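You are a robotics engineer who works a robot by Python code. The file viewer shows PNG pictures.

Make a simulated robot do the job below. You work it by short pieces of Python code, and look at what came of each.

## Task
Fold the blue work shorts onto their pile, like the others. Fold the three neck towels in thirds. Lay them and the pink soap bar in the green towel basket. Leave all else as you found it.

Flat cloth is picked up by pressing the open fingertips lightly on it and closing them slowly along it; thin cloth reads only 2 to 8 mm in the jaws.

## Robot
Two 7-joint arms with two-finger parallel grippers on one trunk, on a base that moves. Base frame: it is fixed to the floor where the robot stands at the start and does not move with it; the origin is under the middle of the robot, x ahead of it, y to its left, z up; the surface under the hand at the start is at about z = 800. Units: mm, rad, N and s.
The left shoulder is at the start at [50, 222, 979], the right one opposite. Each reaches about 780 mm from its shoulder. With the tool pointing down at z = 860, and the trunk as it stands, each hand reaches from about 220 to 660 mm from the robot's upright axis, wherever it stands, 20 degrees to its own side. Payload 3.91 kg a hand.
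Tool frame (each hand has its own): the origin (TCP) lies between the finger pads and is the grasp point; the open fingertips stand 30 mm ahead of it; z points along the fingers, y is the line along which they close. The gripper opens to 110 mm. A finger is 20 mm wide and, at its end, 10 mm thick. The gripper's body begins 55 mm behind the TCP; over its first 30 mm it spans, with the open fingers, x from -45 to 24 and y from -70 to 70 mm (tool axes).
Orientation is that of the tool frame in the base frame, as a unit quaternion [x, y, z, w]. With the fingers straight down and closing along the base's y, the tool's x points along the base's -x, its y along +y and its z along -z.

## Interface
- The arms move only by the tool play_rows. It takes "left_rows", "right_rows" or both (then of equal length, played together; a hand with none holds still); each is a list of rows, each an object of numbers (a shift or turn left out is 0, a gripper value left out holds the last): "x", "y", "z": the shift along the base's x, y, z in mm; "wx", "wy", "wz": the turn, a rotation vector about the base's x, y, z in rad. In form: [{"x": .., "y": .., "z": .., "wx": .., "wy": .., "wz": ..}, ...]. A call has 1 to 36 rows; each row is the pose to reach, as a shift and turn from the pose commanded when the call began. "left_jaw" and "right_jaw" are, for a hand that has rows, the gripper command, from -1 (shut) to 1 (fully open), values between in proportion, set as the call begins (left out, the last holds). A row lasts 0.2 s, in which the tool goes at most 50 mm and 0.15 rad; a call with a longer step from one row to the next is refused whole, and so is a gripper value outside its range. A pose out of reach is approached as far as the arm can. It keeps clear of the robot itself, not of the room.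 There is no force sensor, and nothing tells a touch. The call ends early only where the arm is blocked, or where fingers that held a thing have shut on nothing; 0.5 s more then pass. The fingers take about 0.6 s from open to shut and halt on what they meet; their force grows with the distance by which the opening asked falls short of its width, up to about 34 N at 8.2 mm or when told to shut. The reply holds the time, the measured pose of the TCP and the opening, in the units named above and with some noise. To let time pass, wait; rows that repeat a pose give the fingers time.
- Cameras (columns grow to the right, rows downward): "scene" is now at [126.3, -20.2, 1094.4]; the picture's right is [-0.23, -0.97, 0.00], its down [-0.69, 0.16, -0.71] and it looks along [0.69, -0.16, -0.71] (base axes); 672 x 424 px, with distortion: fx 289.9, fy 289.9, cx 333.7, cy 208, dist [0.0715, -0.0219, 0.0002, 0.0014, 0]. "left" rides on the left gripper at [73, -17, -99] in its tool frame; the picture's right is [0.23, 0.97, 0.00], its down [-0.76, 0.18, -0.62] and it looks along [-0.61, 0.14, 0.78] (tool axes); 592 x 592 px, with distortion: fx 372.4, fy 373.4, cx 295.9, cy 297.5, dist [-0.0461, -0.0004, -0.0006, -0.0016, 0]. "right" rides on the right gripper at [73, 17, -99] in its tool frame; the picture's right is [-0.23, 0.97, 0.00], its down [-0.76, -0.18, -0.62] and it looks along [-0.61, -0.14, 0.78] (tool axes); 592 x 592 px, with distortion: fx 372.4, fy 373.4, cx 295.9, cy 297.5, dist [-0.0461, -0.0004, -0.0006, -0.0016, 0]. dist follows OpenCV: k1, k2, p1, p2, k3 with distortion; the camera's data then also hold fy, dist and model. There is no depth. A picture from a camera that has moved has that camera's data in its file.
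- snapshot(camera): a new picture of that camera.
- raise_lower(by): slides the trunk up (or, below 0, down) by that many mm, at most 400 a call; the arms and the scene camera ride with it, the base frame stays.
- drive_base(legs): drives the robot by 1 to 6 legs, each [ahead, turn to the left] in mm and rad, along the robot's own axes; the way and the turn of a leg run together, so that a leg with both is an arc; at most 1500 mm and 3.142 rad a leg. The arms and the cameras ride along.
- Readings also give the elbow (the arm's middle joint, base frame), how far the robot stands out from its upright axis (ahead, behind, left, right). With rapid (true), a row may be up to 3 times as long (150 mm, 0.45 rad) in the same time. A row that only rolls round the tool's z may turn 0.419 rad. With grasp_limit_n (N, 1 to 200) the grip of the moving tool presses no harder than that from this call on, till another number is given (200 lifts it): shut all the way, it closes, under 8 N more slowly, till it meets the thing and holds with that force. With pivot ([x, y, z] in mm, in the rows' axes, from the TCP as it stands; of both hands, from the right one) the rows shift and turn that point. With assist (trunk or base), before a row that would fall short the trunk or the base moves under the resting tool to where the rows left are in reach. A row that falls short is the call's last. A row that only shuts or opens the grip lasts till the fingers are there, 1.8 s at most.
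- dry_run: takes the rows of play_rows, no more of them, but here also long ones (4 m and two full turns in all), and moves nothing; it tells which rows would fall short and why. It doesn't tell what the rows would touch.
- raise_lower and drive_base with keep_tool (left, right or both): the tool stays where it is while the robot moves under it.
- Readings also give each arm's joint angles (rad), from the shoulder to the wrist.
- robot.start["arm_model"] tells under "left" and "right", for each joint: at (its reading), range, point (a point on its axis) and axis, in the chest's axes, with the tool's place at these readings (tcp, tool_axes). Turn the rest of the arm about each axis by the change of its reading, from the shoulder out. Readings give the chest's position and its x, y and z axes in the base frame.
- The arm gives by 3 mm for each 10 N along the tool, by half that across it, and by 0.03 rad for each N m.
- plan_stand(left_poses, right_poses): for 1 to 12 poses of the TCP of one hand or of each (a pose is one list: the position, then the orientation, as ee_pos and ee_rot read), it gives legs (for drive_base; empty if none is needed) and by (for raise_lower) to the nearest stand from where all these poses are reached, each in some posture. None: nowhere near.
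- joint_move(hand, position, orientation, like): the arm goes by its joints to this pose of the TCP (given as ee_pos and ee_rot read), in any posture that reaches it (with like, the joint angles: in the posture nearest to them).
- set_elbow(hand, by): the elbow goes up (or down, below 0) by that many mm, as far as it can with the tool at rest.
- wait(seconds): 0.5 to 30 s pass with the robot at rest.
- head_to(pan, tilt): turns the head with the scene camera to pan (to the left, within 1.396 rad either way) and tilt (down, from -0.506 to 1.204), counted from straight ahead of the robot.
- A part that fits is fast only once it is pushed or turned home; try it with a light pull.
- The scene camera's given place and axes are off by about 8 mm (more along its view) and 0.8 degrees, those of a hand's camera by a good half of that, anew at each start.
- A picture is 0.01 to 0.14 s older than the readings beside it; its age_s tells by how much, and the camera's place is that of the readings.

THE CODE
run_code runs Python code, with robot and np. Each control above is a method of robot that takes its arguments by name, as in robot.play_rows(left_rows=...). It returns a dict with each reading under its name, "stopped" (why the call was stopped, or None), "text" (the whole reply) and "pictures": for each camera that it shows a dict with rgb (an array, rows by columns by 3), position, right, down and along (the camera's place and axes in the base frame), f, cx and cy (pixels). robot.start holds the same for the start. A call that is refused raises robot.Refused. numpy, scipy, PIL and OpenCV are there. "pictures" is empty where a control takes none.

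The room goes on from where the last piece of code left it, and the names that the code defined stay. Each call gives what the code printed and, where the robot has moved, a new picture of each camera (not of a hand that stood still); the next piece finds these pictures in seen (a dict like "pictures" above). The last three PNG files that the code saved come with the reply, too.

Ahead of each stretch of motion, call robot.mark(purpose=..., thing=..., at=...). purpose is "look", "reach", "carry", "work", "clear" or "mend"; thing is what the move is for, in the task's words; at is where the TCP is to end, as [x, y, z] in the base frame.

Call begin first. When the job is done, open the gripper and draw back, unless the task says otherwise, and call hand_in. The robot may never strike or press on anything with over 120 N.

Request:
begin()

```text
The code runs in /workdir/runs/start0.
time_s: 0.0
left_ee_pos: [476.6, 145.2, 1021.7]
left_ee_rot: [-0.002, 1.0, 0.0, 0.0]
left_finger_gap: 110.0
left_joint angles: [2.316, 0.429, -1.991, 1.292, -0.915, 1.702, -2.379]
left_elbow: [260.0, 329.0, 1162.0]
right_ee_pos: [362.5, -177.2, 1007.1]
right_ee_rot: [-0.001, 1.0, -0.001, 0.001]
right_finger_gap: 110.0
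right_joint angles: [2.428, 0.761, -1.885, 1.855, -0.913, 1.7, -2.105]
right_elbow: [204.0, -414.0, 1148.0]
trunk travel left (down, up): [-221.0, 261.0]
robot x, y, heading: [0.9, 0.8, 0.001]
stands out: [520.0, 290.0, 400.0, 480.0]
chest position: [0.0, 0.0, 979.5]
chest axes: [[1.0, 0.0, 0.0], [0.0, 1.0, 0.0], [0.0, 0.0, 1.0]]
head pan, tilt: [-0.23, 0.787]
at 0 s; pictures: scene, right, left
```

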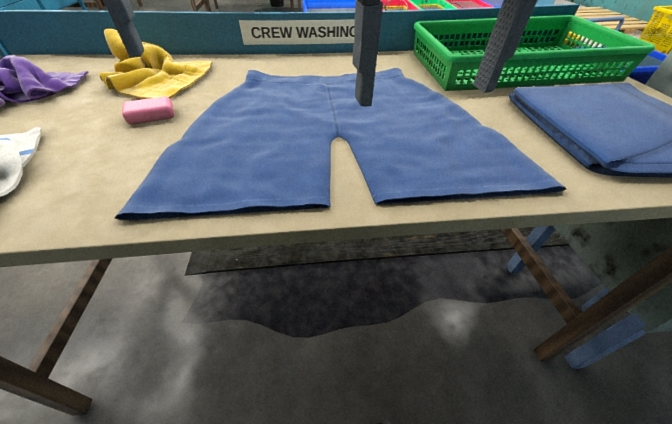

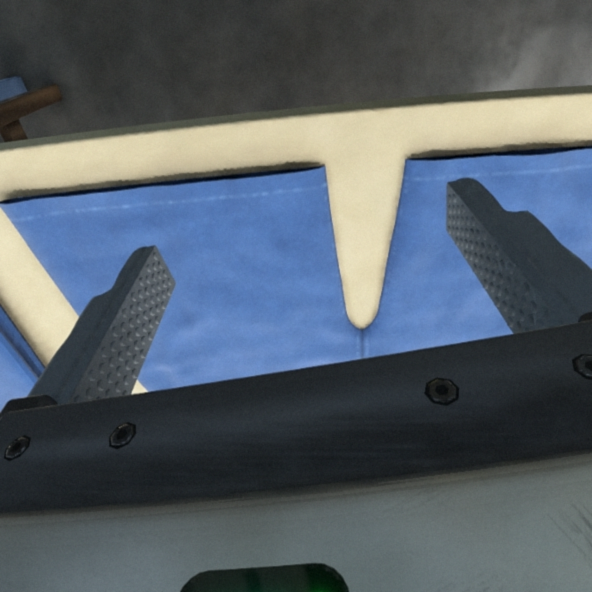

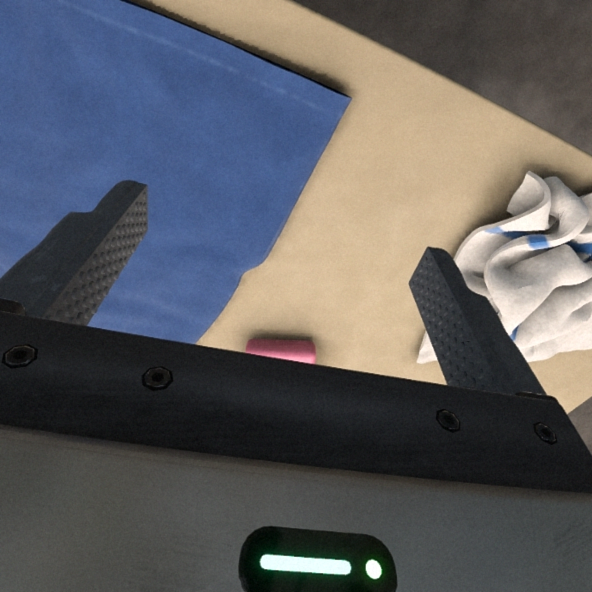

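```python
import cv2, json
from PIL import Image
s=robot.start
print(s.keys())
for k,v in s['pictures'].items():
    print(k,{a:(b if a!='rgb' else b.shape) for a,b in v.items()})
print(s['arm_model'])
print(s['text'])
```

```text
dict_keys(['stopped', 'text', 'time_s', 'left_ee_pos', 'left_ee_rot', 'left_finger_gap', 'left_joint angles', 'left_elbow', 'right_ee_pos', 'right_ee_rot', 'right_finger_gap', 'right_joint angles', 'right_elbow', 'trunk travel left (down, up)', 'robot x, y, heading', 'stands out', 'chest position', 'chest axes', 'head pan, tilt', 'pictures', 'arm_model'])
scene {'position': array([ 126.3,  -20.2, 1094.4]), 'right': array([-0.228 , -0.9737,  0.    ]), 'down': array([-0.69  ,  0.1615, -0.7055]), 'along': array([ 0.687 , -0.1608, -0.7087]), 'f': 289.9, 'cx': 333.7, 'cy': 208.0, 'fy': 289.9, 'dist': array([ 0.0715, -0.0219,  0.0002,  0.0014,  0.    ]), 'model': 'radial', 'age_s': 0.031, 'rgb': (424, 672, 3)}
right {'position': array([ 288.3, -159.7, 1105.9]), 'right': array([ 2.252e-01,  9.744e-01, -5.000e-04]), 'down': array([ 0.7608, -0.1755,  0.6248]), 'along': array([ 0.6086, -0.1411, -0.7808]), 'f': 372.4, 'cx': 295.9, 'cy': 297.5, 'fy': 373.4, 'dist': array([-0.0461, -0.0004, -0.0006, -0.0016,  0.    ]), 'model': 'radial', 'age_s': 0.032, 'rgb': (592, 592, 3)}
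left {'position': array([ 402.9,  127.2, 1120.5]), 'right': array([-2.298e-01,  9.732e-01,  7.000e-04]), 'down': array([0.7611, 0.1793, 0.6233]), 'along': array([ 0.6065,  0.1437, -0.782 ]), 'f': 372.4, 'cx': 295.9, 'cy': 297.5, 'fy': 373.4, 'dist': array([-0.0461, -0.0004, -0.0006, -0.0016,  0.    ]), 'model': 'radial', 'age_s': 0.047, 'rgb': (592, 592, 3)}
{'left': {'at': [2.31658, 0.42883, -1.9916, 1.29102, -0.91385, 1.701, -2.37871], 'range': [[-1.15192, 2.96706], [-0.40143, 2.56563], [-2.56563, 2.56563], [0.03491, 2.51327], [-2.86234, 2.86234], [-2.00713, 2.00713], [-3.00197, 3.00197]], 'point': [[50.0, 157.8, 0.0], [50.0, 222.2, 0.0], [109.6, 259.4, 55.1], [259.9, 329.4, 182.8], [335.9, 279.0, 206.8], [476.7, 145.3, 232.2], [476.7, 145.2, 177.2]], 'axis': [[0.0, -1.0, 0.0], [-0.6786, 0.0, 0.7345], [-0.668, -0.4158, -0.6171], [0.4946, 0.3715, -0.7857], [-0.7188, 0.683, -0.1295], [0.6889, 0.7249, -0.0008], [0.0009, 0.0003, 1.0]], 'slides': [False, False, False, False, False, False, False], 'tcp': [476.5, 145.2, 42.2], 'tool_axes': [[-1.0, -0.0029, 0.0009], [-0.0029, 1.0, -0.0003], [-0.0009, -0.0003, -1.0]]}, 'right': {'at': [2.4274, 0.76044, -1.88548, 1.85511, -0.91351, 1.69943, -2.10557], 'range': [[-1.15192, 2.96706], [-0.40143, 2.56563], [-2.56563, 2.56563], [0.03491, 2.51327], [-2.86234, 2.86234], [-2.00713, 2.00713], [-3.00197, 3.00197]], 'point': [[50.0, -157.8, 0.0], [50.0, -222.2, 0.0], [92.4, -283.8, 48.9], [204.5, -413.6, 168.8], [263.7, -344.2, 192.7], [362.3, -176.8, 217.6], [362.3, -176.9, 162.6]], 'axis': [[0.0, -1.0, 0.0], [0.7557, 0.0, -0.655], [0.4745, -0.6893, 0.5475], [-0.5789, 0.2242, 0.784], [0.5034, 0.8546, 0.1272], [-0.8615, 0.5077, -0.0019], [0.0012, -0.0018, -1.0]], 'slides': [False, False, False, False, False, False, False], 'tcp': [362.5, -177.2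, 27.6], 'tool_axes': [[-1.0, -0.0023, -0.0012], [-0.0023, 1.0, -0.0018], [0.0012, -0.0018, -1.0]]}}
time_s: 0.0
left_ee_pos: [476.6, 145.2, 1021.7]
left_ee_rot: [-0.002, 1.0, 0.0, 0.0]
left_finger_gap: 110.0
left_joint angles: [2.316, 0.429, -1.991, 1.292, -0.915, 1.702, -2.379]
left_elbow: [260.0, 329.0, 1162.0]
right_ee_pos: [362.5, -177.2, 1007.1]
right_ee_rot: [-0.001, 1.0, -0.001, 0.001]
right_finger_gap: 110.0
right_joint angles: [2.428, 0.761, -1.885, 1.855, -0.913, 1.7, -2.105]
right_elbow: [204.0, -414.0, 1148.0]
trunk travel left (down, up): [-221.0, 261.0]
robot x, y, heading: [0.9, 0.8, 0.001]
stands out: [520.0, 290.0, 400.0, 480.0]
chest position: [0.0, 0.0, 979.5]
chest axes: [[1.0, 0.0, 0.0], [0.0, 1.0, 0.0], [0.0, 0.0, 1.0]]
head pan, tilt: [-0.23, 0.787]
at 0 s; pictures: none, as the robot has not moved
```

```python
from scipy.spatial.transform import Rotation as Rot
import os
def K_of(p): return np.array([[p['f'],0,p['cx']],[0,p.get('fy',p['f']),p['cy']],[0,0,1.0]])
def R_of(p):
    R=np.stack([p['right'],p['down'],p['along']],1).astype(float)
    u,_,vt=np.linalg.svd(R); return u@vt
def ray(p,uv):
    uv=np.asarray(uv,float).reshape(-1,1,2)
    n=cv2.undistortPointsIter(uv,K_of(p),np.asarray(p['dist'],float),None,None,(cv2.TERM_CRITERIA_COUNT|cv2.TERM_CRITERIA_EPS,50,1e-9)).reshape(-1,2)
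    d=np.c_[n,np.ones(len(n))]@R_of(p).T
    return d/np.linalg.norm(d,axis=1,keepdims=True)
def hit(p,uv,z=800):
    d=ray(p,uv); o=np.asarray(p['position'],float)
    t=(z-o[2])/d[:,2]
    r=o+d*t[:,None]
    return r[0] if np.ndim(uv)==1 else r
def proj(p,X):
    X=np.asarray(X,float).reshape(-1,3)
    c=(X-np.asarray(p['position'],float))@R_of(p)
    uv,_=cv2.projectPoints(c.reshape(-1,1,3),np.zeros(3),np.zeros(3),K_of(p),np.asarray(p['dist'],float))
    uv=uv.reshape(-1,2)
    bad=(c[:,2]<1)|(np.hypot(c[:,0],c[:,1])/np.maximum(c[:,2],1e-6)>1.6)
    uv[bad]=-1e4
    return uv
def tri(obs):
    A=np.zeros((3,3));b=np.zeros(3)
    for p,uv in obs:
        d=ray(p,uv)[0];M=np.eye(3)-np.outer(d,d);A+=M;b+=M@np.asarray(p['position'],float)
    X=np.linalg.solve(A,b)
    return X,[np.round(proj(p,X)[0]-np.array(uv),1) for p,uv in obs]
def ortho(p,x0,x1,y0,y1,z=800,s=1.0,grid=50):
    xs=np.arange(x1,x0,-1/s); ys=np.arange(y1,y0,-1/s)
    YY,XX=np.meshgrid(ys,xs)
    uv=proj(p,np.c_[XX.ravel(),YY.ravel(),np.full(XX.size,z)]).astype(np.float32)
    im=cv2.remap(np.ascontiguousarray(p['rgb']),uv[:,0].reshape(XX.shape),uv[:,1].reshape(XX.shape),cv2.INTER_CUBIC)
    if grid: im=drawgrid(im,x0,x1,y0,y1,s,grid)
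    return im
def drawgrid(im,x0,x1,y0,y1,s,grid):
    ov=im.copy()
    for x in np.arange(np.ceil(x0/grid)*grid,x1,grid):
        r=int(round((x1-x)*s)); cv2.line(ov,(0,r),(im.shape[1],r),(255,255,255),1)
    for y in np.arange(np.ceil(y0/grid)*grid,y1,grid):
        c=int(round((y1-y)*s)); cv2.line(ov,(c,0),(c,im.shape[0]),(255,255,255),1)
    im=cv2.addWeighted(im,0.75,ov,0.25,0)
    for x in np.arange(np.ceil(x0/grid)*grid,x1,grid):
        r=int(round((x1-x)*s)); cv2.putText(im,str(int(x)),(2,r-2),cv2.FONT_HERSHEY_SIMPLEX,0.38,(255,40,40),1,cv2.LINE_AA)
    for y in np.arange(np.ceil(y0/grid)*grid,y1,grid):
        c=int(round((y1-y)*s)); cv2.putText(im,str(int(y)),(c+2,12),cv2.FONT_HERSHEY_SIMPLEX,0.38,(255,40,40),1,cv2.LINE_AA)
    return im
def save(im,name): Image.fromarray(np.ascontiguousarray(im)).save(name)
def zoom(p,u0,v0,u1,v1,k=3,name=None):
    im=cv2.resize(p['rgb'][v0:v1,u0:u1],None,fx=k,fy=k,interpolation=cv2.INTER_CUBIC)
    if name: save(im,name)
    return im
def snap(c): return robot.snapshot(camera=c)['pictures'][c]
P0=dict(robot.start['pictures'])
robot.mark(purpose='look',thing='neck towels',at=[476.6,145.2,1021.7])
r=robot.head_to(pan=0.6,tilt=0.65); print(r['text'])
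SL=r['pictures'].get('scene') or snap('scene')
save(zoom(SL,0,0,672,424,2),'a.png')
robot.mark(purpose='look',thing='pile of shorts and green towel basket',at=[362.5,-177.2,1007.1])
r=robot.head_to(pan=-0.85,tilt=0.6)
SR=r['pictures'].get('scene') or snap('scene')
save(zoom(SR,0,0,672,424,2),'b.png')
```

```text
time_s: 1.6
left_ee_pos: [476.6, 145.2, 1021.7]
left_ee_rot: [-0.002, 1.0, 0.0, 0.0]
left_finger_gap: 110.0
left_joint angles: [2.316, 0.429, -1.991, 1.292, -0.915, 1.702, -2.379]
left_elbow: [260.0, 329.0, 1162.0]
right_ee_pos: [362.5, -177.2, 1007.1]
right_ee_rot: [-0.001, 1.0, -0.001, 0.001]
right_finger_gap: 110.0
right_joint angles: [2.428, 0.761, -1.885, 1.855, -0.913, 1.7, -2.105]
right_elbow: [204.0, -414.0, 1148.0]
trunk travel left (down, up): [-221.0, 261.0]
robot x, y, heading: [0.9, 0.8, 0.001]
stands out: [520.0, 290.0, 400.0, 480.0]
chest position: [0.0, 0.0, 979.5]
chest axes: [[1.0, 0.0, 0.0], [0.0, 1.0, 0.0], [0.0, 0.0, 1.0]]
head pan, tilt: [0.6, 0.649]
at 4 s; pictures: scene, a.png, b.png
```

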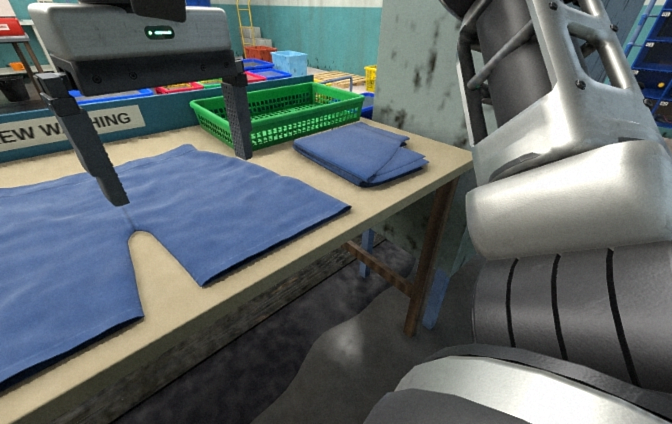

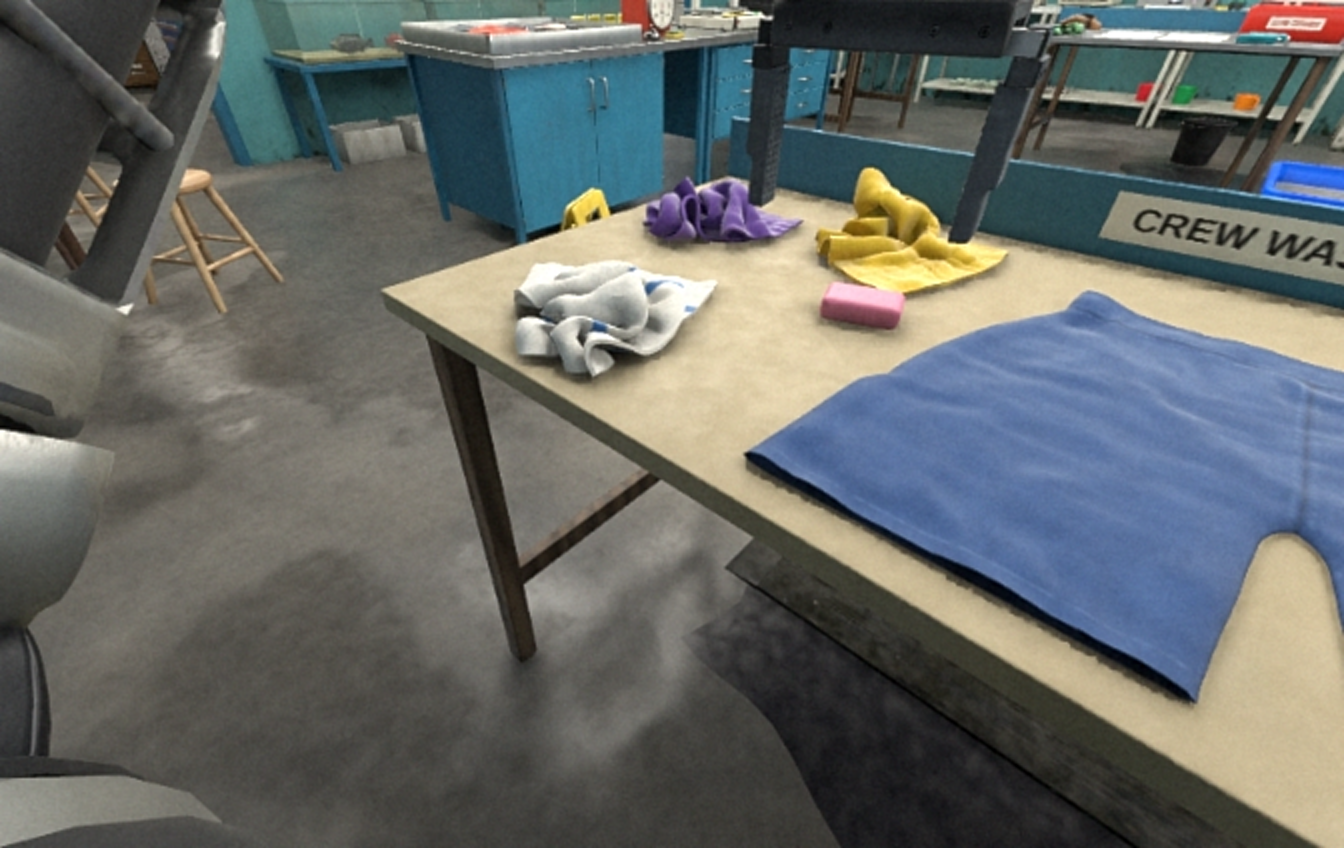

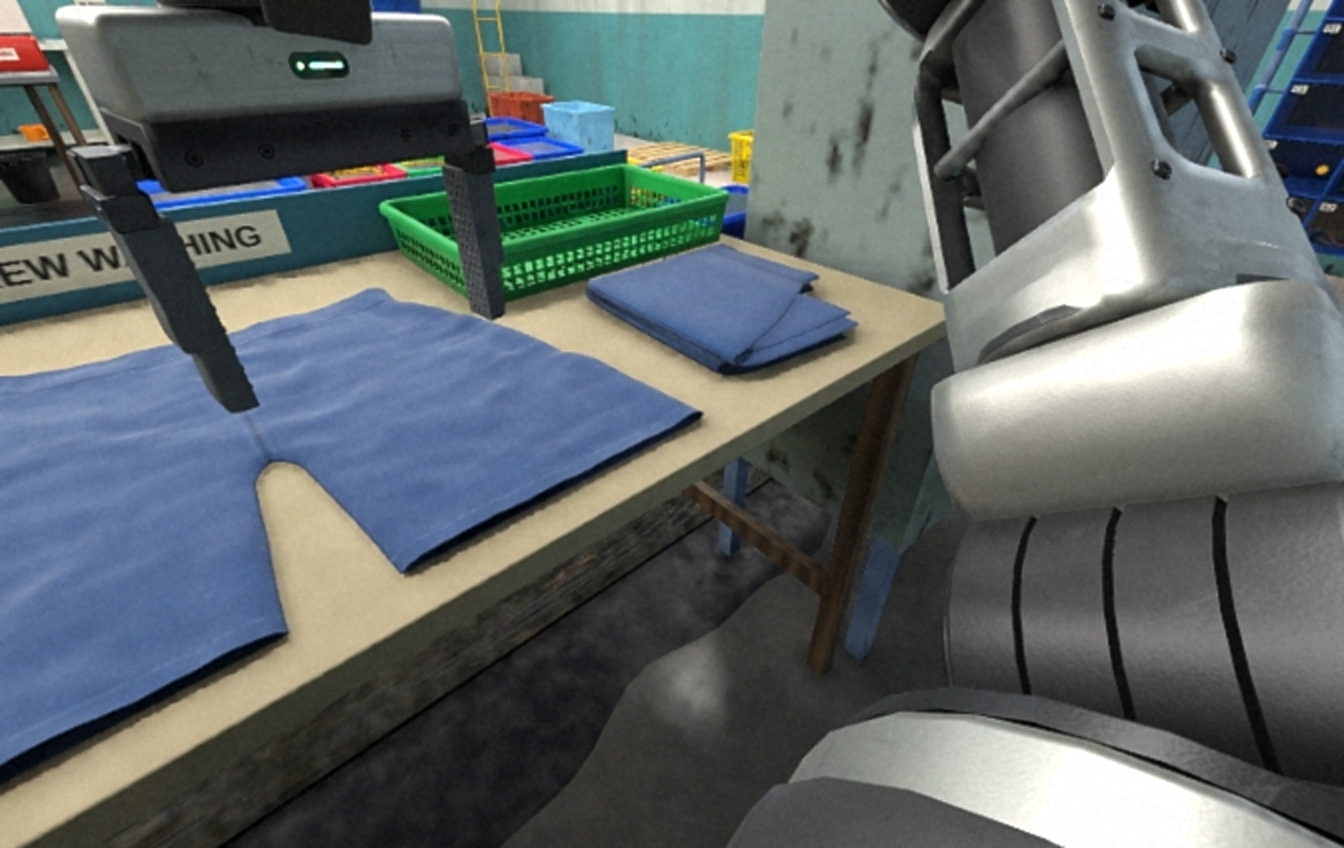

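```python
save(ortho(P0['scene'],300,1100,-900,700,800,0.9),'a.png')
save(ortho(SL,300,1100,-100,800,800,1.2),'b.png')
save(ortho(SR,250,1100,-1000,0,800,1.2),'c.png')
for name,o in {'crotch':[(P0['scene'],(339,137)),(P0['right'],(361,329)),(SL,(643,267)),(SR,(137,231))],
  'Lhem out':[(P0['scene'],(115,218)),(P0['left'],(352,97)),(SL,(373,227))],
  'Lhem in':[(P0['scene'],(330,208)),(P0['right'],(406,159)),(SL,(598,350)),(SR,(144,317))],
  'Rhem in':[(P0['scene'],(378,205)),(P0['right'],(325,166)),(SR,(202,287))],
  'Rhem out':[(P0['scene'],(566,188)),(P0['right'],(0,202)),(SR,(351,207))]}.items():
    print(name,*tri(o))
```

```text
crotch [ 615.23926466 -147.71469369  782.23299135] [array([1.1, 1.6]), array([5.4, 5.2]), array([ 7.3, -2.2]), array([2.1, 5.5])]
Lhem out [442.29533074 190.48920592 811.55928083] [array([3.3, 2.1]), array([13.6, -2. ]), array([ 5.6, -1.3])]
Lhem in [414.9326666  -86.78654761 795.77082964] [array([3. , 0.5]), array([8.6, 6.7]), array([ 6.4, -0.3]), array([1.8, 7.1])]
Rhem in [ 399.59223319 -154.37056731  805.92731341] [array([ 3.7, -1.7]), array([8.2, 3.7]), array([2.8, 3.1])]
Rhem out [ 358.79912592 -414.56585438  821.96634045] [array([ 7.5, -3.1]), array([15.8, -0.1]), array([1.9, 0.1])]
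at 4 s; pictures: a.png, b.png, c.png
```

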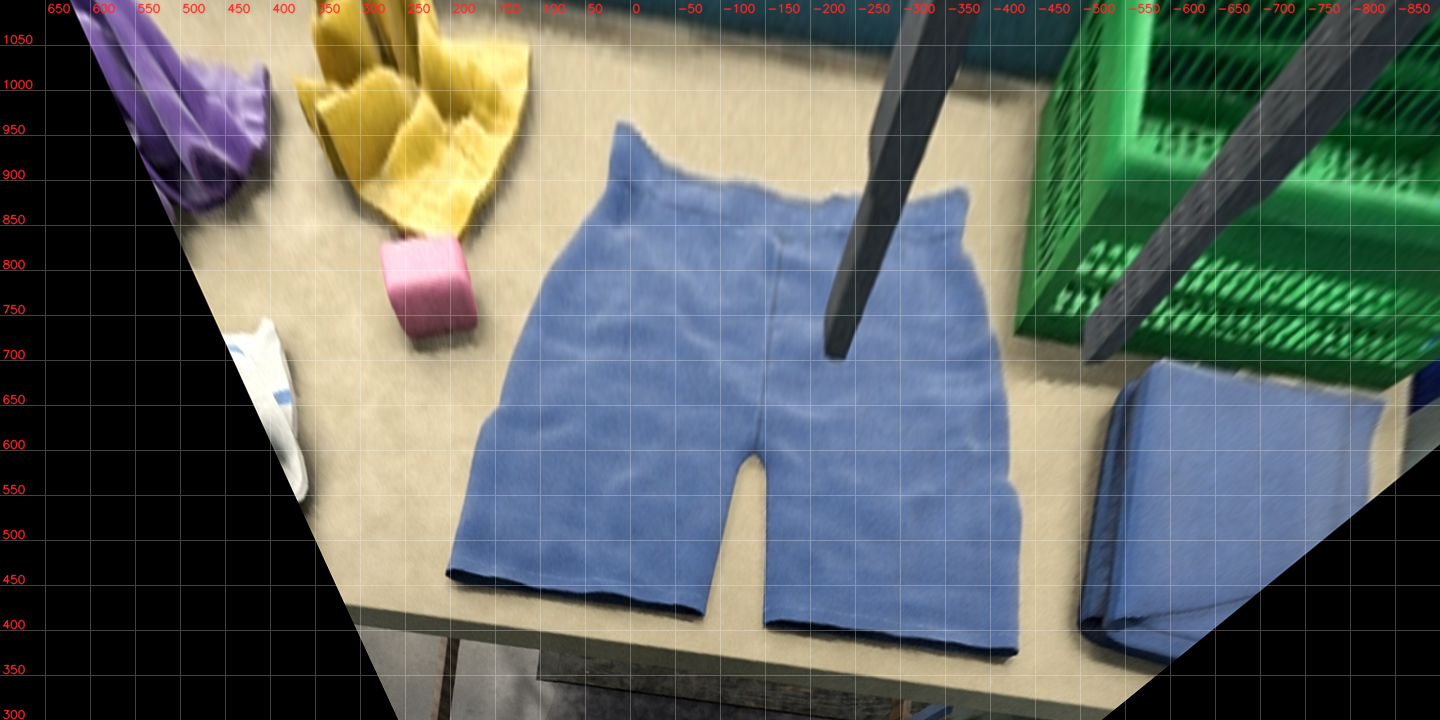

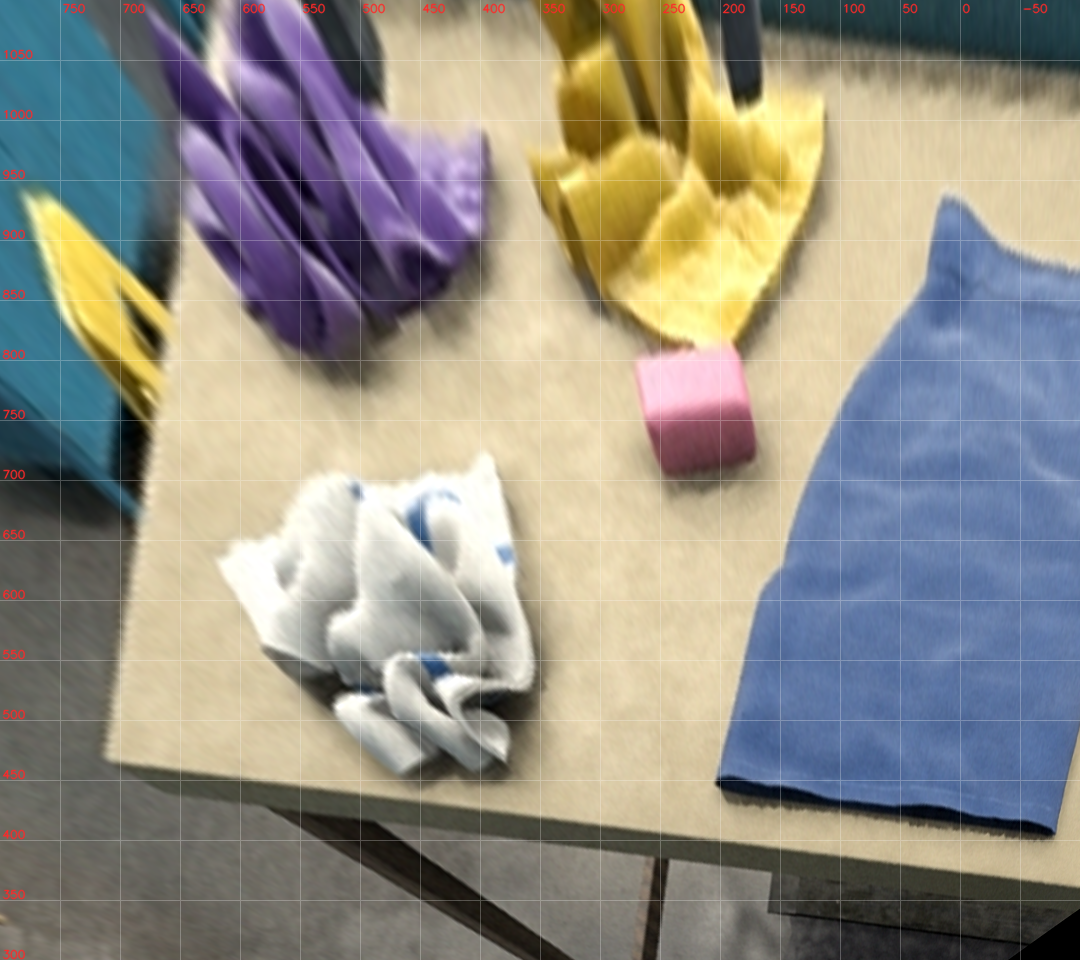

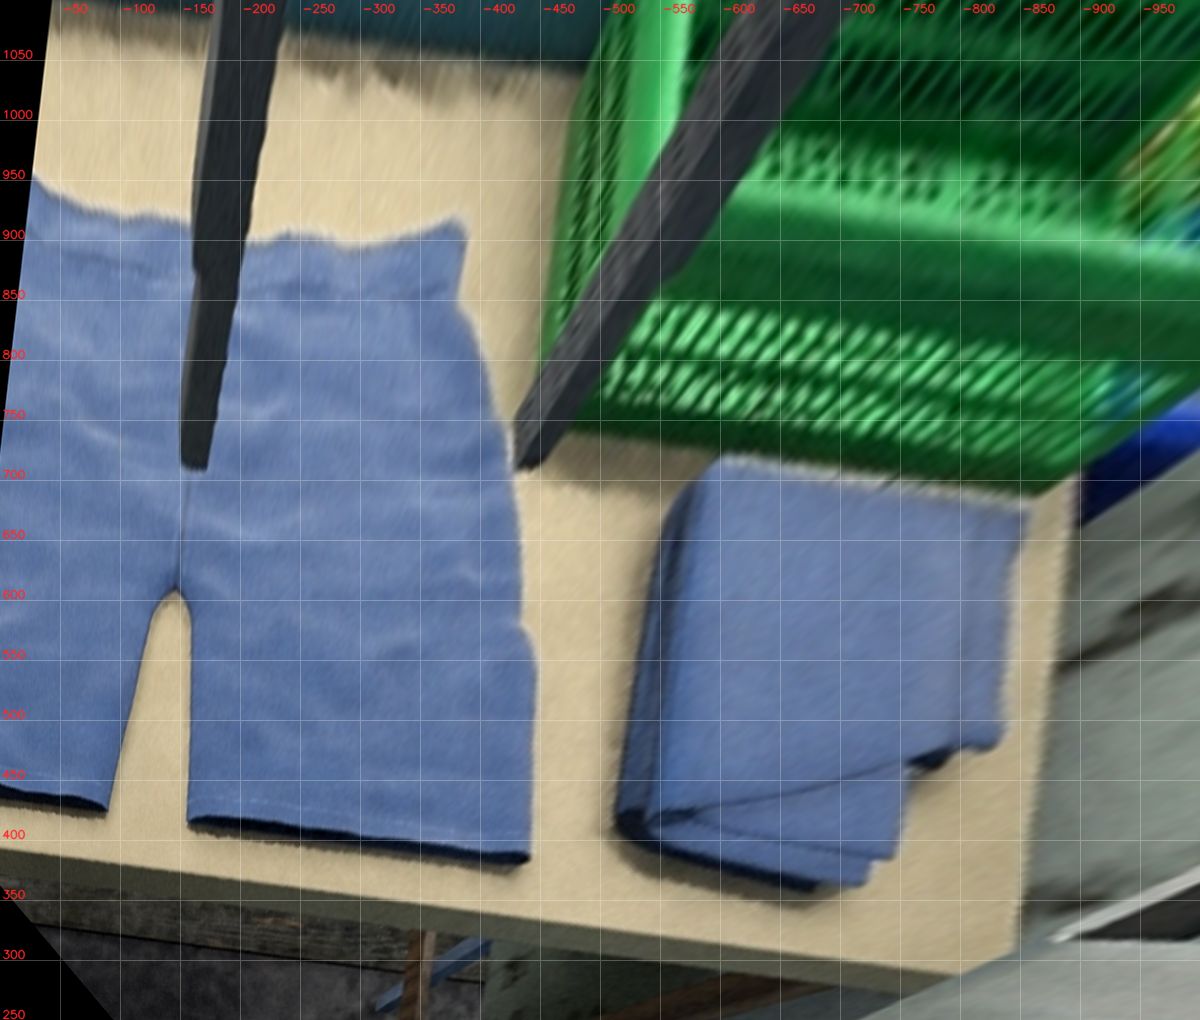

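```python
save(zoom(SR,270,100,450,210,6),'a.png')
robot.mark(purpose='look',thing='room under the table',at=[362.5,-177.2,1007.1])
r=robot.head_to(pan=-0.11,tilt=1.2)
SD=r['pictures'].get('scene') or snap('scene')
print({k:v for k,v in SD.items() if k!='rgb'})
im=zoom(SD,0,0,672,424,2); im=(255*(im/255.)**0.6).astype(np.uint8)
save(im,'b.png')
im=ortho(SD,-300,1500,-1000,1000,0,0.5,100); im=(255*(im/255.)**0.6).astype(np.uint8)
save(im,'c.png')
```

```text
{'position': array([  99.4,   -6.5, 1063.4]), 'right': array([-0.1095, -0.994 ,  0.    ]), 'down': array([-0.926 ,  0.102 , -0.3634]), 'along': array([ 0.3612, -0.0398, -0.9316]), 'f': 289.9, 'cx': 333.7, 'cy': 208.0, 'fy': 289.9, 'dist': array([ 0.0715, -0.0219,  0.0002,  0.0014,  0.    ]), 'model': 'radial', 'age_s': 0.022}
at 5 s; pictures: scene, a.png, b.png, c.png
```

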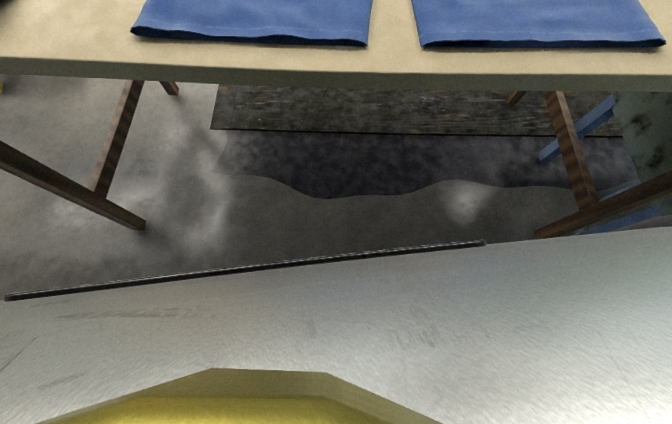

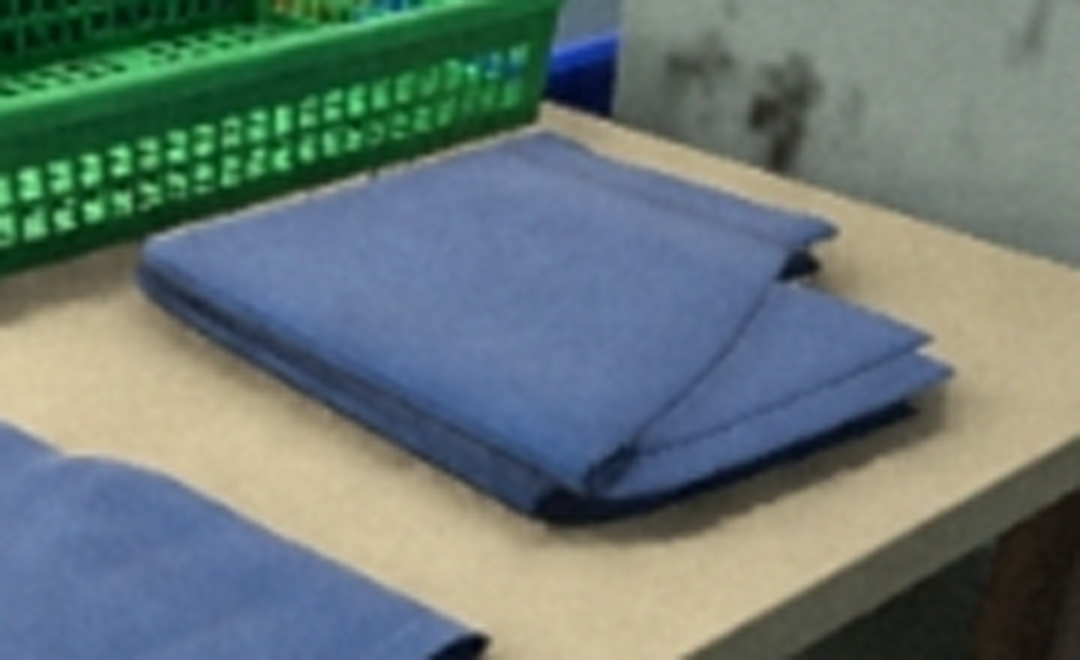

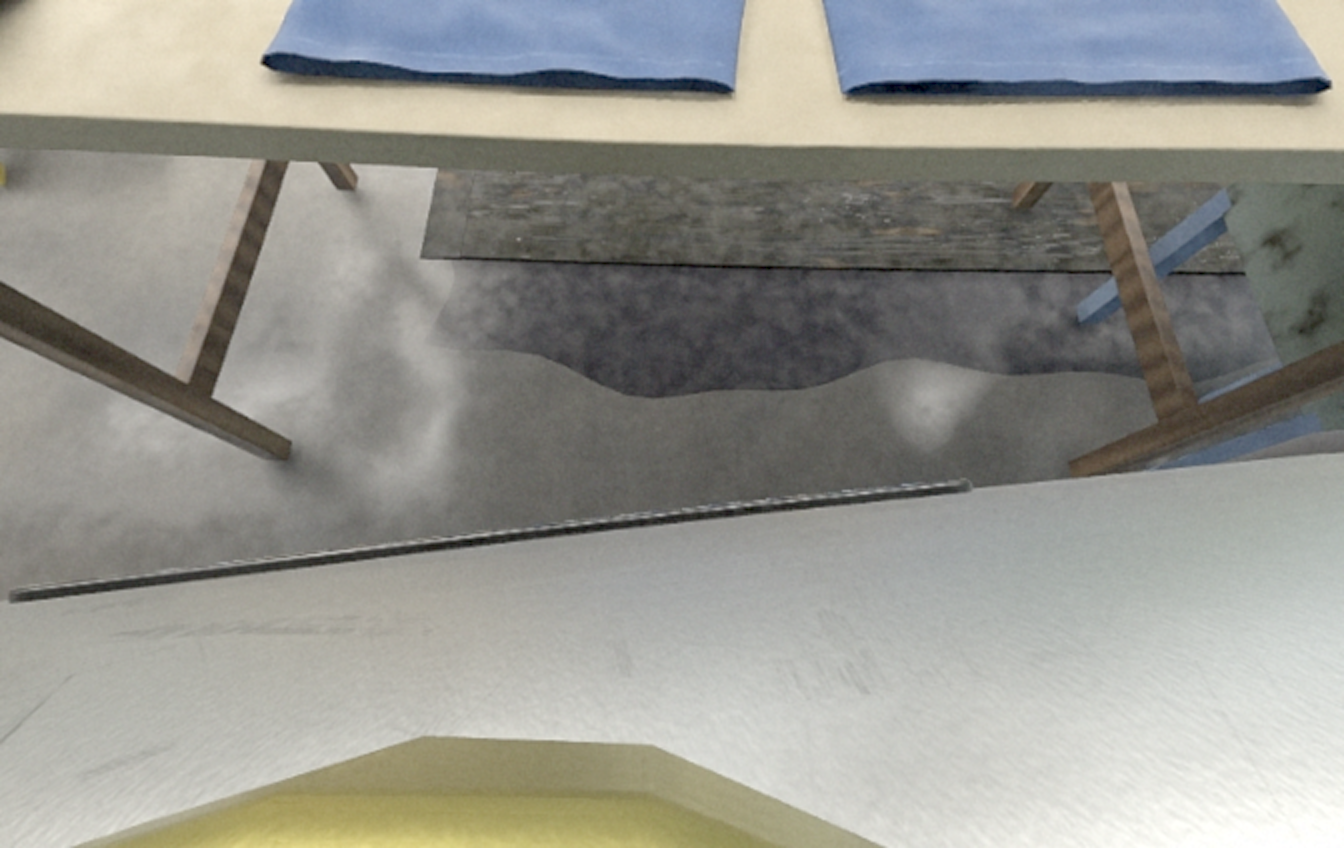

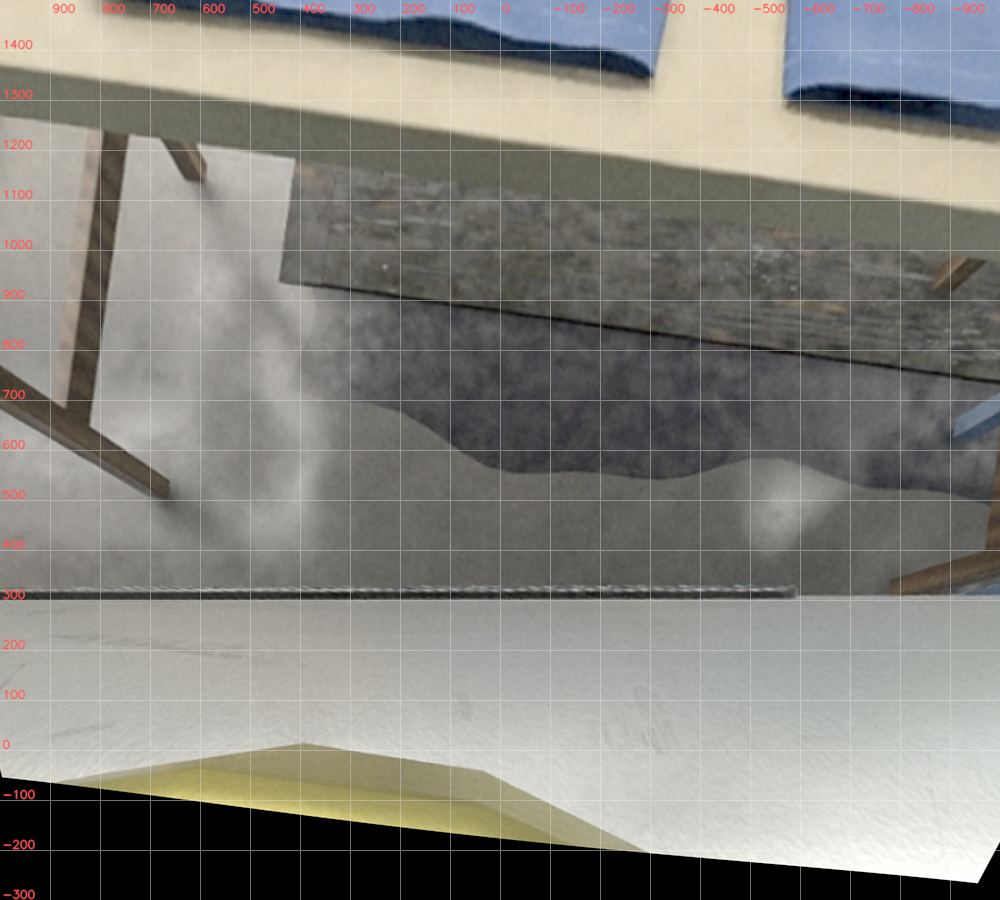

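```python
def crops(items,name,h=18,k=8,cols=6):
    tiles=[]
    for lab,p,(u,v) in items:
        u=int(round(u));v=int(round(v))
        pad=cv2.copyMakeBorder(p['rgb'],h+1,h+1,h+1,h+1,cv2.BORDER_CONSTANT)
        t=pad[v+1:v+2*h+2,u+1:u+2*h+2]
        t=cv2.resize(t,None,fx=k,fy=k,interpolation=cv2.INTER_CUBIC).copy()
        c=int((h+0.5)*k)
        for d in range(-15,16,5):
            cv2.line(t,(c+d*k,0),(c+d*k,6),(255,0,0),1); cv2.line(t,(0,c+d*k),(6,c+d*k),(255,0,0),1)
        cv2.circle(t,(c,c),2,(255,0,0),-1)
        cv2.putText(t,f'{lab} {u},{v}',(8,t.shape[0]-6),cv2.FONT_HERSHEY_SIMPLEX,0.45,(255,255,0),1,cv2.LINE_AA)
        tiles.append(t)
    while len(tiles)%cols: tiles.append(np.zeros_like(tiles[0]))
    save(np.vstack([np.hstack(tiles[i:i+cols]) for i in range(0,len(tiles),cols)]),name)
V={'S0':P0['scene'],'SL':SL,'SR':SR,'SD':SD,'L0':P0['left'],'R0':P0['right']}
obs={'crotch':{'S0':(339,137),'R0':(361,329),'SL':(643,267),'SR':(137,231)},
 'Lout':{'S0':(115,218),'L0':(352,97),'SL':(373,227),'SD':(131,31)},
 'Lin':{'S0':(330,208),'R0':(406,159),'SL':(598,350),'SR':(144,317),'SD':(367,45)},
 'Rin':{'S0':(378,205),'R0':(325,166),'SR':(202,287),'SD':(422,47)},
 'Rout':{'S0':(566,188),'R0':(0,202),'SR':(351,207),'SD':(666,43)},
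 'wcorner':{'S0':(40,128),'L0':(418,363),'SL':(358,141)}}
crops([(n+' '+c,V[c],uv) for n,o in obs.items() for c,uv in o.items()],'a.png',h=15,k=8)
def Rq(q): return Rot.from_quat(q).as_matrix()
def tool_pts(r,hand,pts):
    return np.array(r[hand+'_ee_pos'])+np.asarray(pts,float)@Rq(r[hand+'_ee_rot']).T
it=[]
for c in ['S0','SL','SR','L0','R0']:
    for hand in ['left','right']:
        for sy in (1,-1):
            uv=proj(V[c],tool_pts(robot.start,hand,[[10,sy*55,30]]))[0]
            H,W=V[c]['rgb'].shape[:2]
            if 0<uv[0]<W and 0<uv[1]<H: it.append((f'{c} {hand[0]}{sy}',V[c],uv))
crops(it,'b.png',h=30,k=5,cols=5)
```

```text
at 5 s; pictures: a.png, b.png
```

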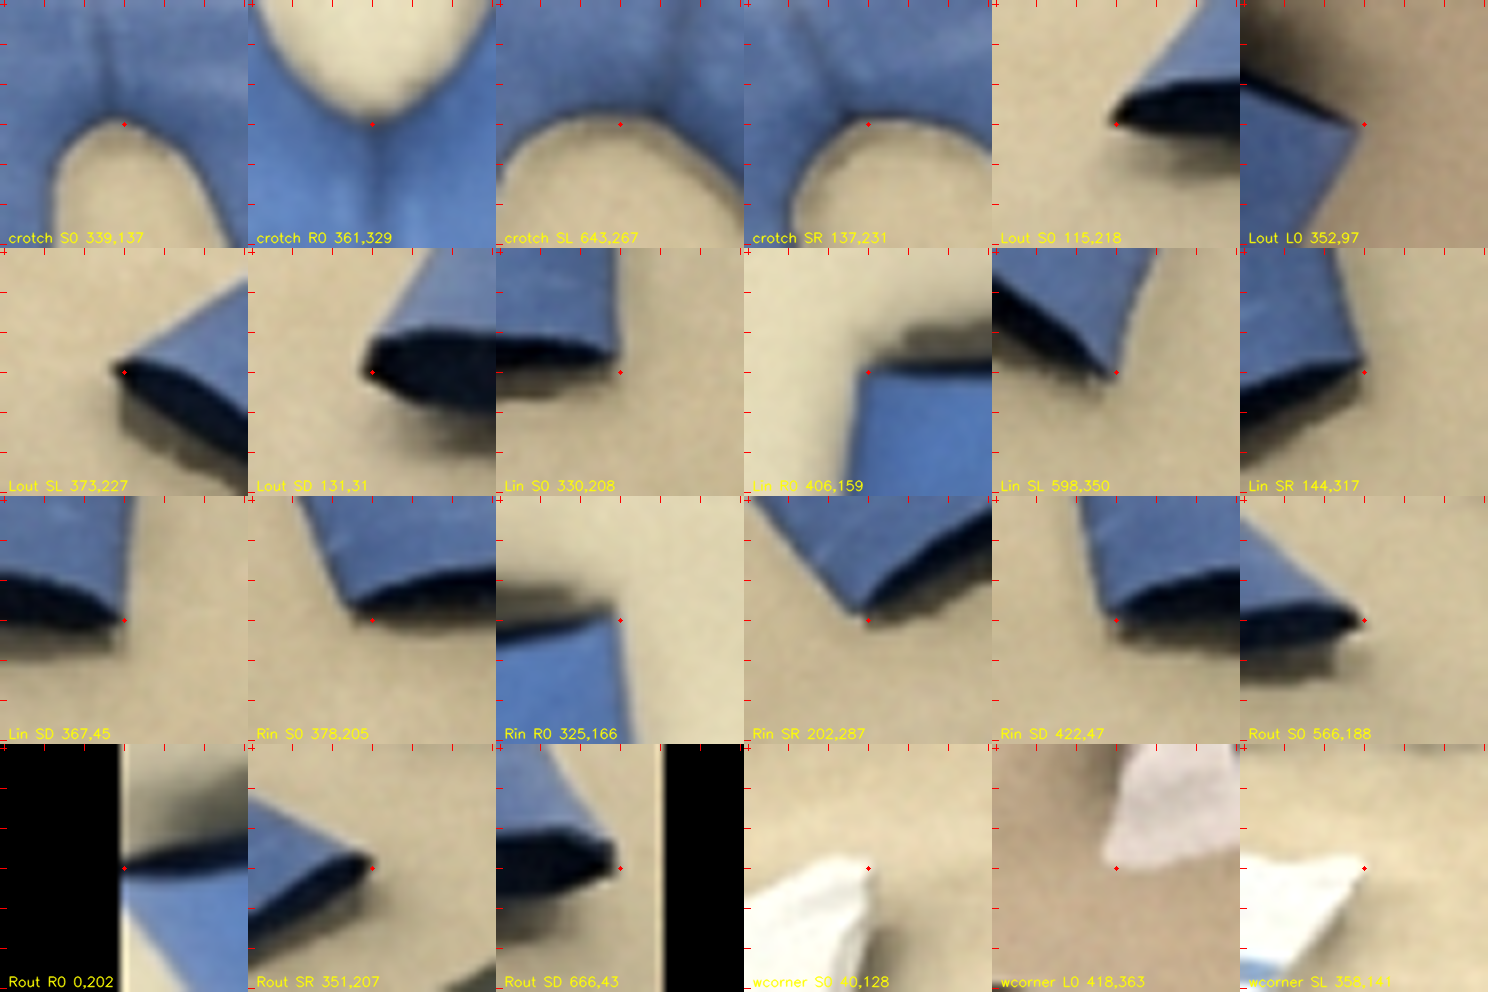

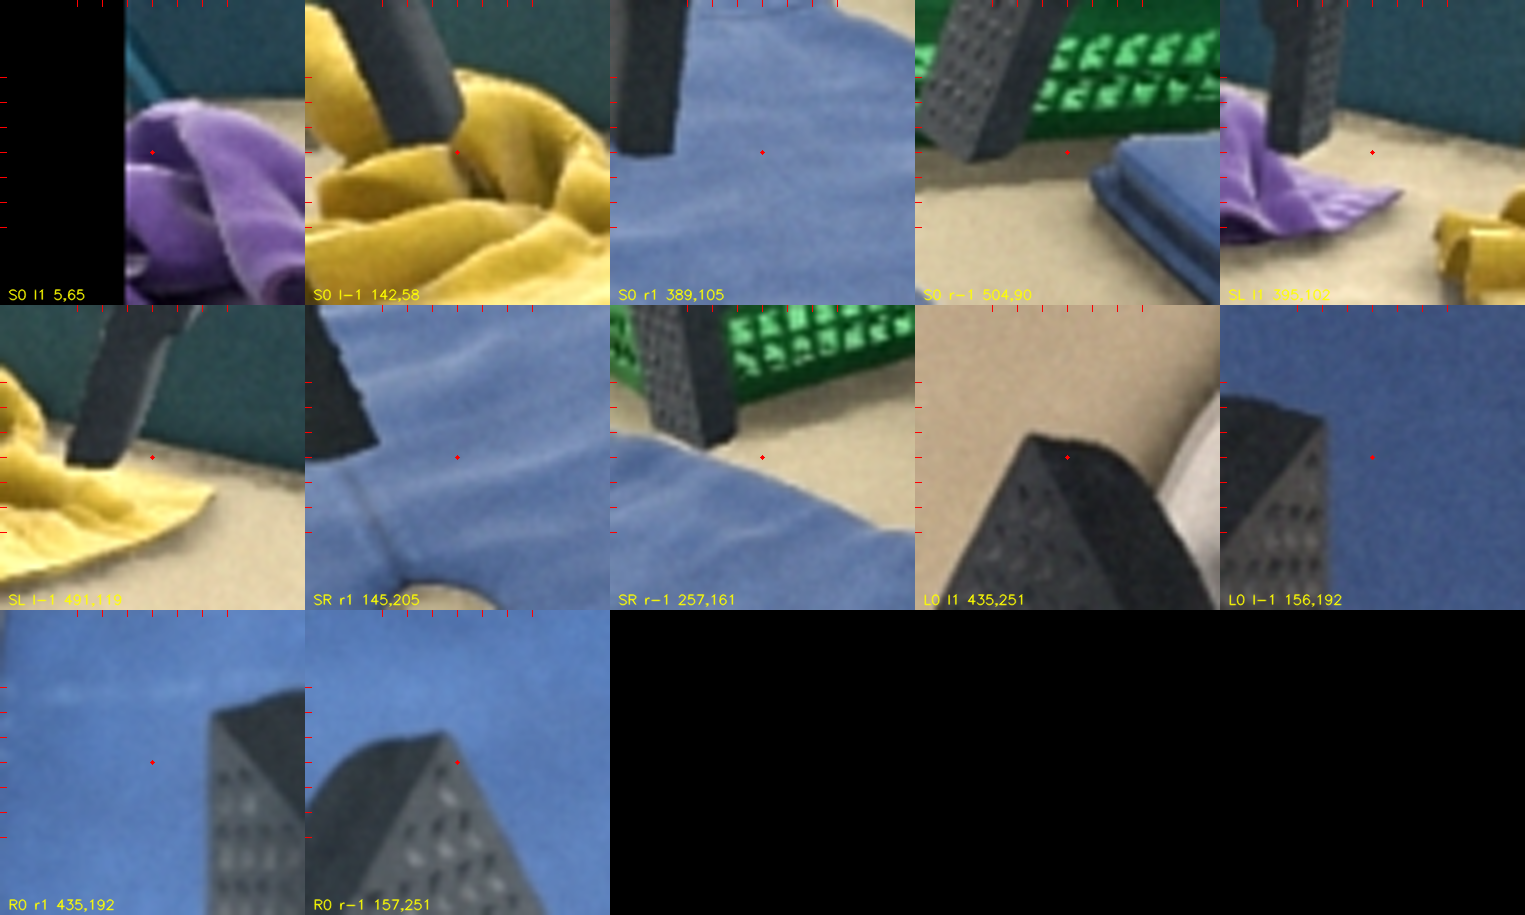

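```python
from scipy.optimize import least_squares
obs={'crotch':{'S0':(337.8,136.2),'R0':(361.5,329),'SL':(648,266),'SR':(134,230)},
 'Lout':{'S0':(114.3,217.8),'L0':(351,97.3),'SL':(371.5,226.5),'SD':(129.7,31)},
 'Lin':{'S0':(329.6,206.2),'R0':(405.3,159),'SL':(597.8,350.5),'SR':(143.8,315.8),'SD':(367,45)},
 'Rin':{'S0':(375.8,204),'R0':(324.3,165),'SR':(200.5,286.3),'SD':(421,46.3)},
 'Rout':{'S0':(565.8,188.2),'R0':(-2,202),'SR':(351,206.2),'SD':(665.3,42.5)},
 'wcorner':{'S0':(40,127),'L0':(416.5,362.5),'SL':(358,140)}}
known=[]
def addk(view,hand,pt,uv,r=None):
    known.append((view,tool_pts(r or robot.start,hand,[pt])[0],uv))
addk('S0','left',[10,-55,30],(128.8,56.4)); addk('S0','right',[10,55,30],(371.4,105.2)); addk('S0','right',[10,-55,30],(484.8,92.2))
addk('SL','left',[10,55,30],(290.2,102.8)); addk('SL','left',[10,-55,30],(473.8,120.6))
addk('SR','right',[10,55,30],(129.4,202.2)); addk('SR','right',[10,-55,30],(245.4,159.4))
addk('L0','left',[10,55,30],(427.6,246.4)); addk('L0','left',[10,-55,30],(146.8,184.4))
addk('R0','right',[10,55,30],(447,182)); addk('R0','right',[10,-55,30],(154.8,245))
addk('L0','left',[-10,55,30],(408.7,284)); addk('L0','left',[-10,-55,30],(147.5,228))
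addk('R0','right',[-10,55,30],(446.5,226)); addk('R0','right',[-10,-55,30],(174.5,284))
camof={'S0':'scene','SL':'scene','SR':'scene','SD':'scene','L0':'left','R0':'right'}
def corr(p,c):
    R=R_of(p); R2=R@Rot.from_rotvec(c[3:]).as_matrix()
    q=dict(p); q['position']=np.asarray(p['position'],float)+R@c[:3]
    q['right'],q['down'],q['along']=R2.T
    return q
def bundle(zprior={},verbose=True):
    names=list(obs)
    X0=[tri([(V[c],uv) for c,uv in obs[n].items()])[0] for n in names]
    def f(x):
        C={'scene':x[0:6],'left':x[6:12],'right':x[12:18]}
        W={k:corr(V[k],C[camof[k]]) for k in V}
        res=[]
        for i,n in enumerate(names):
            X=x[18+3*i:21+3*i]
            for c,uv in obs[n].items(): res+=list((proj(W[c],X)[0]-uv)/0.8)
            if n in zprior: res.append((X[2]-zprior[n][0])/zprior[n][1])
        for c,X,uv in known: res+=list((proj(W[c],X)[0]-uv)/1.2)
        res+=list(x[0:3]/[5,5,8])+list(x[3:6]/0.01)
        for o in (6,12): res+=list(x[o:o+3]/[3,3,4.5])+list(x[o+3:o+6]/0.006)
        return np.array(res)
    s=least_squares(f,np.r_[np.zeros(18),np.ravel(X0)],x_scale=np.r_[[1,1,1,.002,.002,.002]*3,np.ones(3*len(names))],loss='soft_l1')
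    x=s.x
    C={'scene':x[0:6],'left':x[6:12],'right':x[12:18]}
    if verbose:
        for k in C: print(k,np.round(C[k][:3],1),np.round(np.degrees(C[k][3:]),2))
        for i,n in enumerate(names):
            X=x[18+3*i:21+3*i]
            print(n,np.round(X,1),{c:np.round(proj(corr(V[c],C[camof[c]]),X)[0]-uv,1).tolist() for c,uv in obs[n].items()})
        print([(c,np.round(proj(corr(V[c],C[camof[c]]),X)[0]-uv,1).tolist()) for c,X,uv in known])
    return C
CAL=bundle()
def fix(p,cam): return corr(p,CAL[cam])
```

```text
scene [10.1  2.5 -4.7] [ 0.14  0.81 -0.08]
left [1.9 2.  0.8] [-0.11  0.43 -0.17]
right [-1.3  0.7  6.4] [-0.55 -0.07  0.1 ]
crotch [ 593.7 -155.9  799.9] {'S0': [-0.0, -0.3], 'R0': [0.6, 0.3], 'SL': [0.0, 0.1], 'SR': [1.1, 0.4]}
Lout [449.  185.9 804.8] {'S0': [0.0, 0.0], 'L0': [0.2, -0.0], 'SL': [0.2, 0.2], 'SD': [0.1, -0.2]}
Lin [412.8 -98.3 797.7] {'S0': [0.4, 0.1], 'R0': [0.3, 0.2], 'SL': [-0.4, 0.7], 'SR': [0.1, 0.0], 'SD': [0.2, -0.5]}
Rin [ 402.6 -164.2  797.9] {'S0': [-0.7, -0.2], 'R0': [-0.4, -0.1], 'SR': [0.2, 0.5], 'SD': [-0.0, -0.4]}
Rout [ 364.8 -447.4  803.5] {'S0': [-0.4, 0.1], 'R0': [-0.4, -0.0], 'SR': [0.1, -0.1], 'SD': [-0.2, -0.1]}
wcorner [711.4 361.5 811. ] {'S0': [-0.2, -0.1], 'L0': [0.1, 0.1], 'SL': [0.5, 0.6]}
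[('S0', [-0.6, -0.0]), ('S0', [0.8, -0.1]), ('S0', [-0.9, -0.7]), ('SL', [91.4, 0.1]), ('SL', [-0.3, -0.3]), ('SR', [0.3, -0.1]), ('SR', [-1.2, 0.5]), ('L0', [0.4, -1.2]), ('L0', [0.3, -0.3]), ('R0', [-0.4, -1.0]), ('R0', [-0.1, -1.0]), ('L0', [-0.9, 0.0]), ('L0', [-0.2, 4.2]), ('R0', [-0.6, 4.8]), ('R0', [1.9, 0.2])]
at 5 s; pictures: none, as the robot has not moved
```

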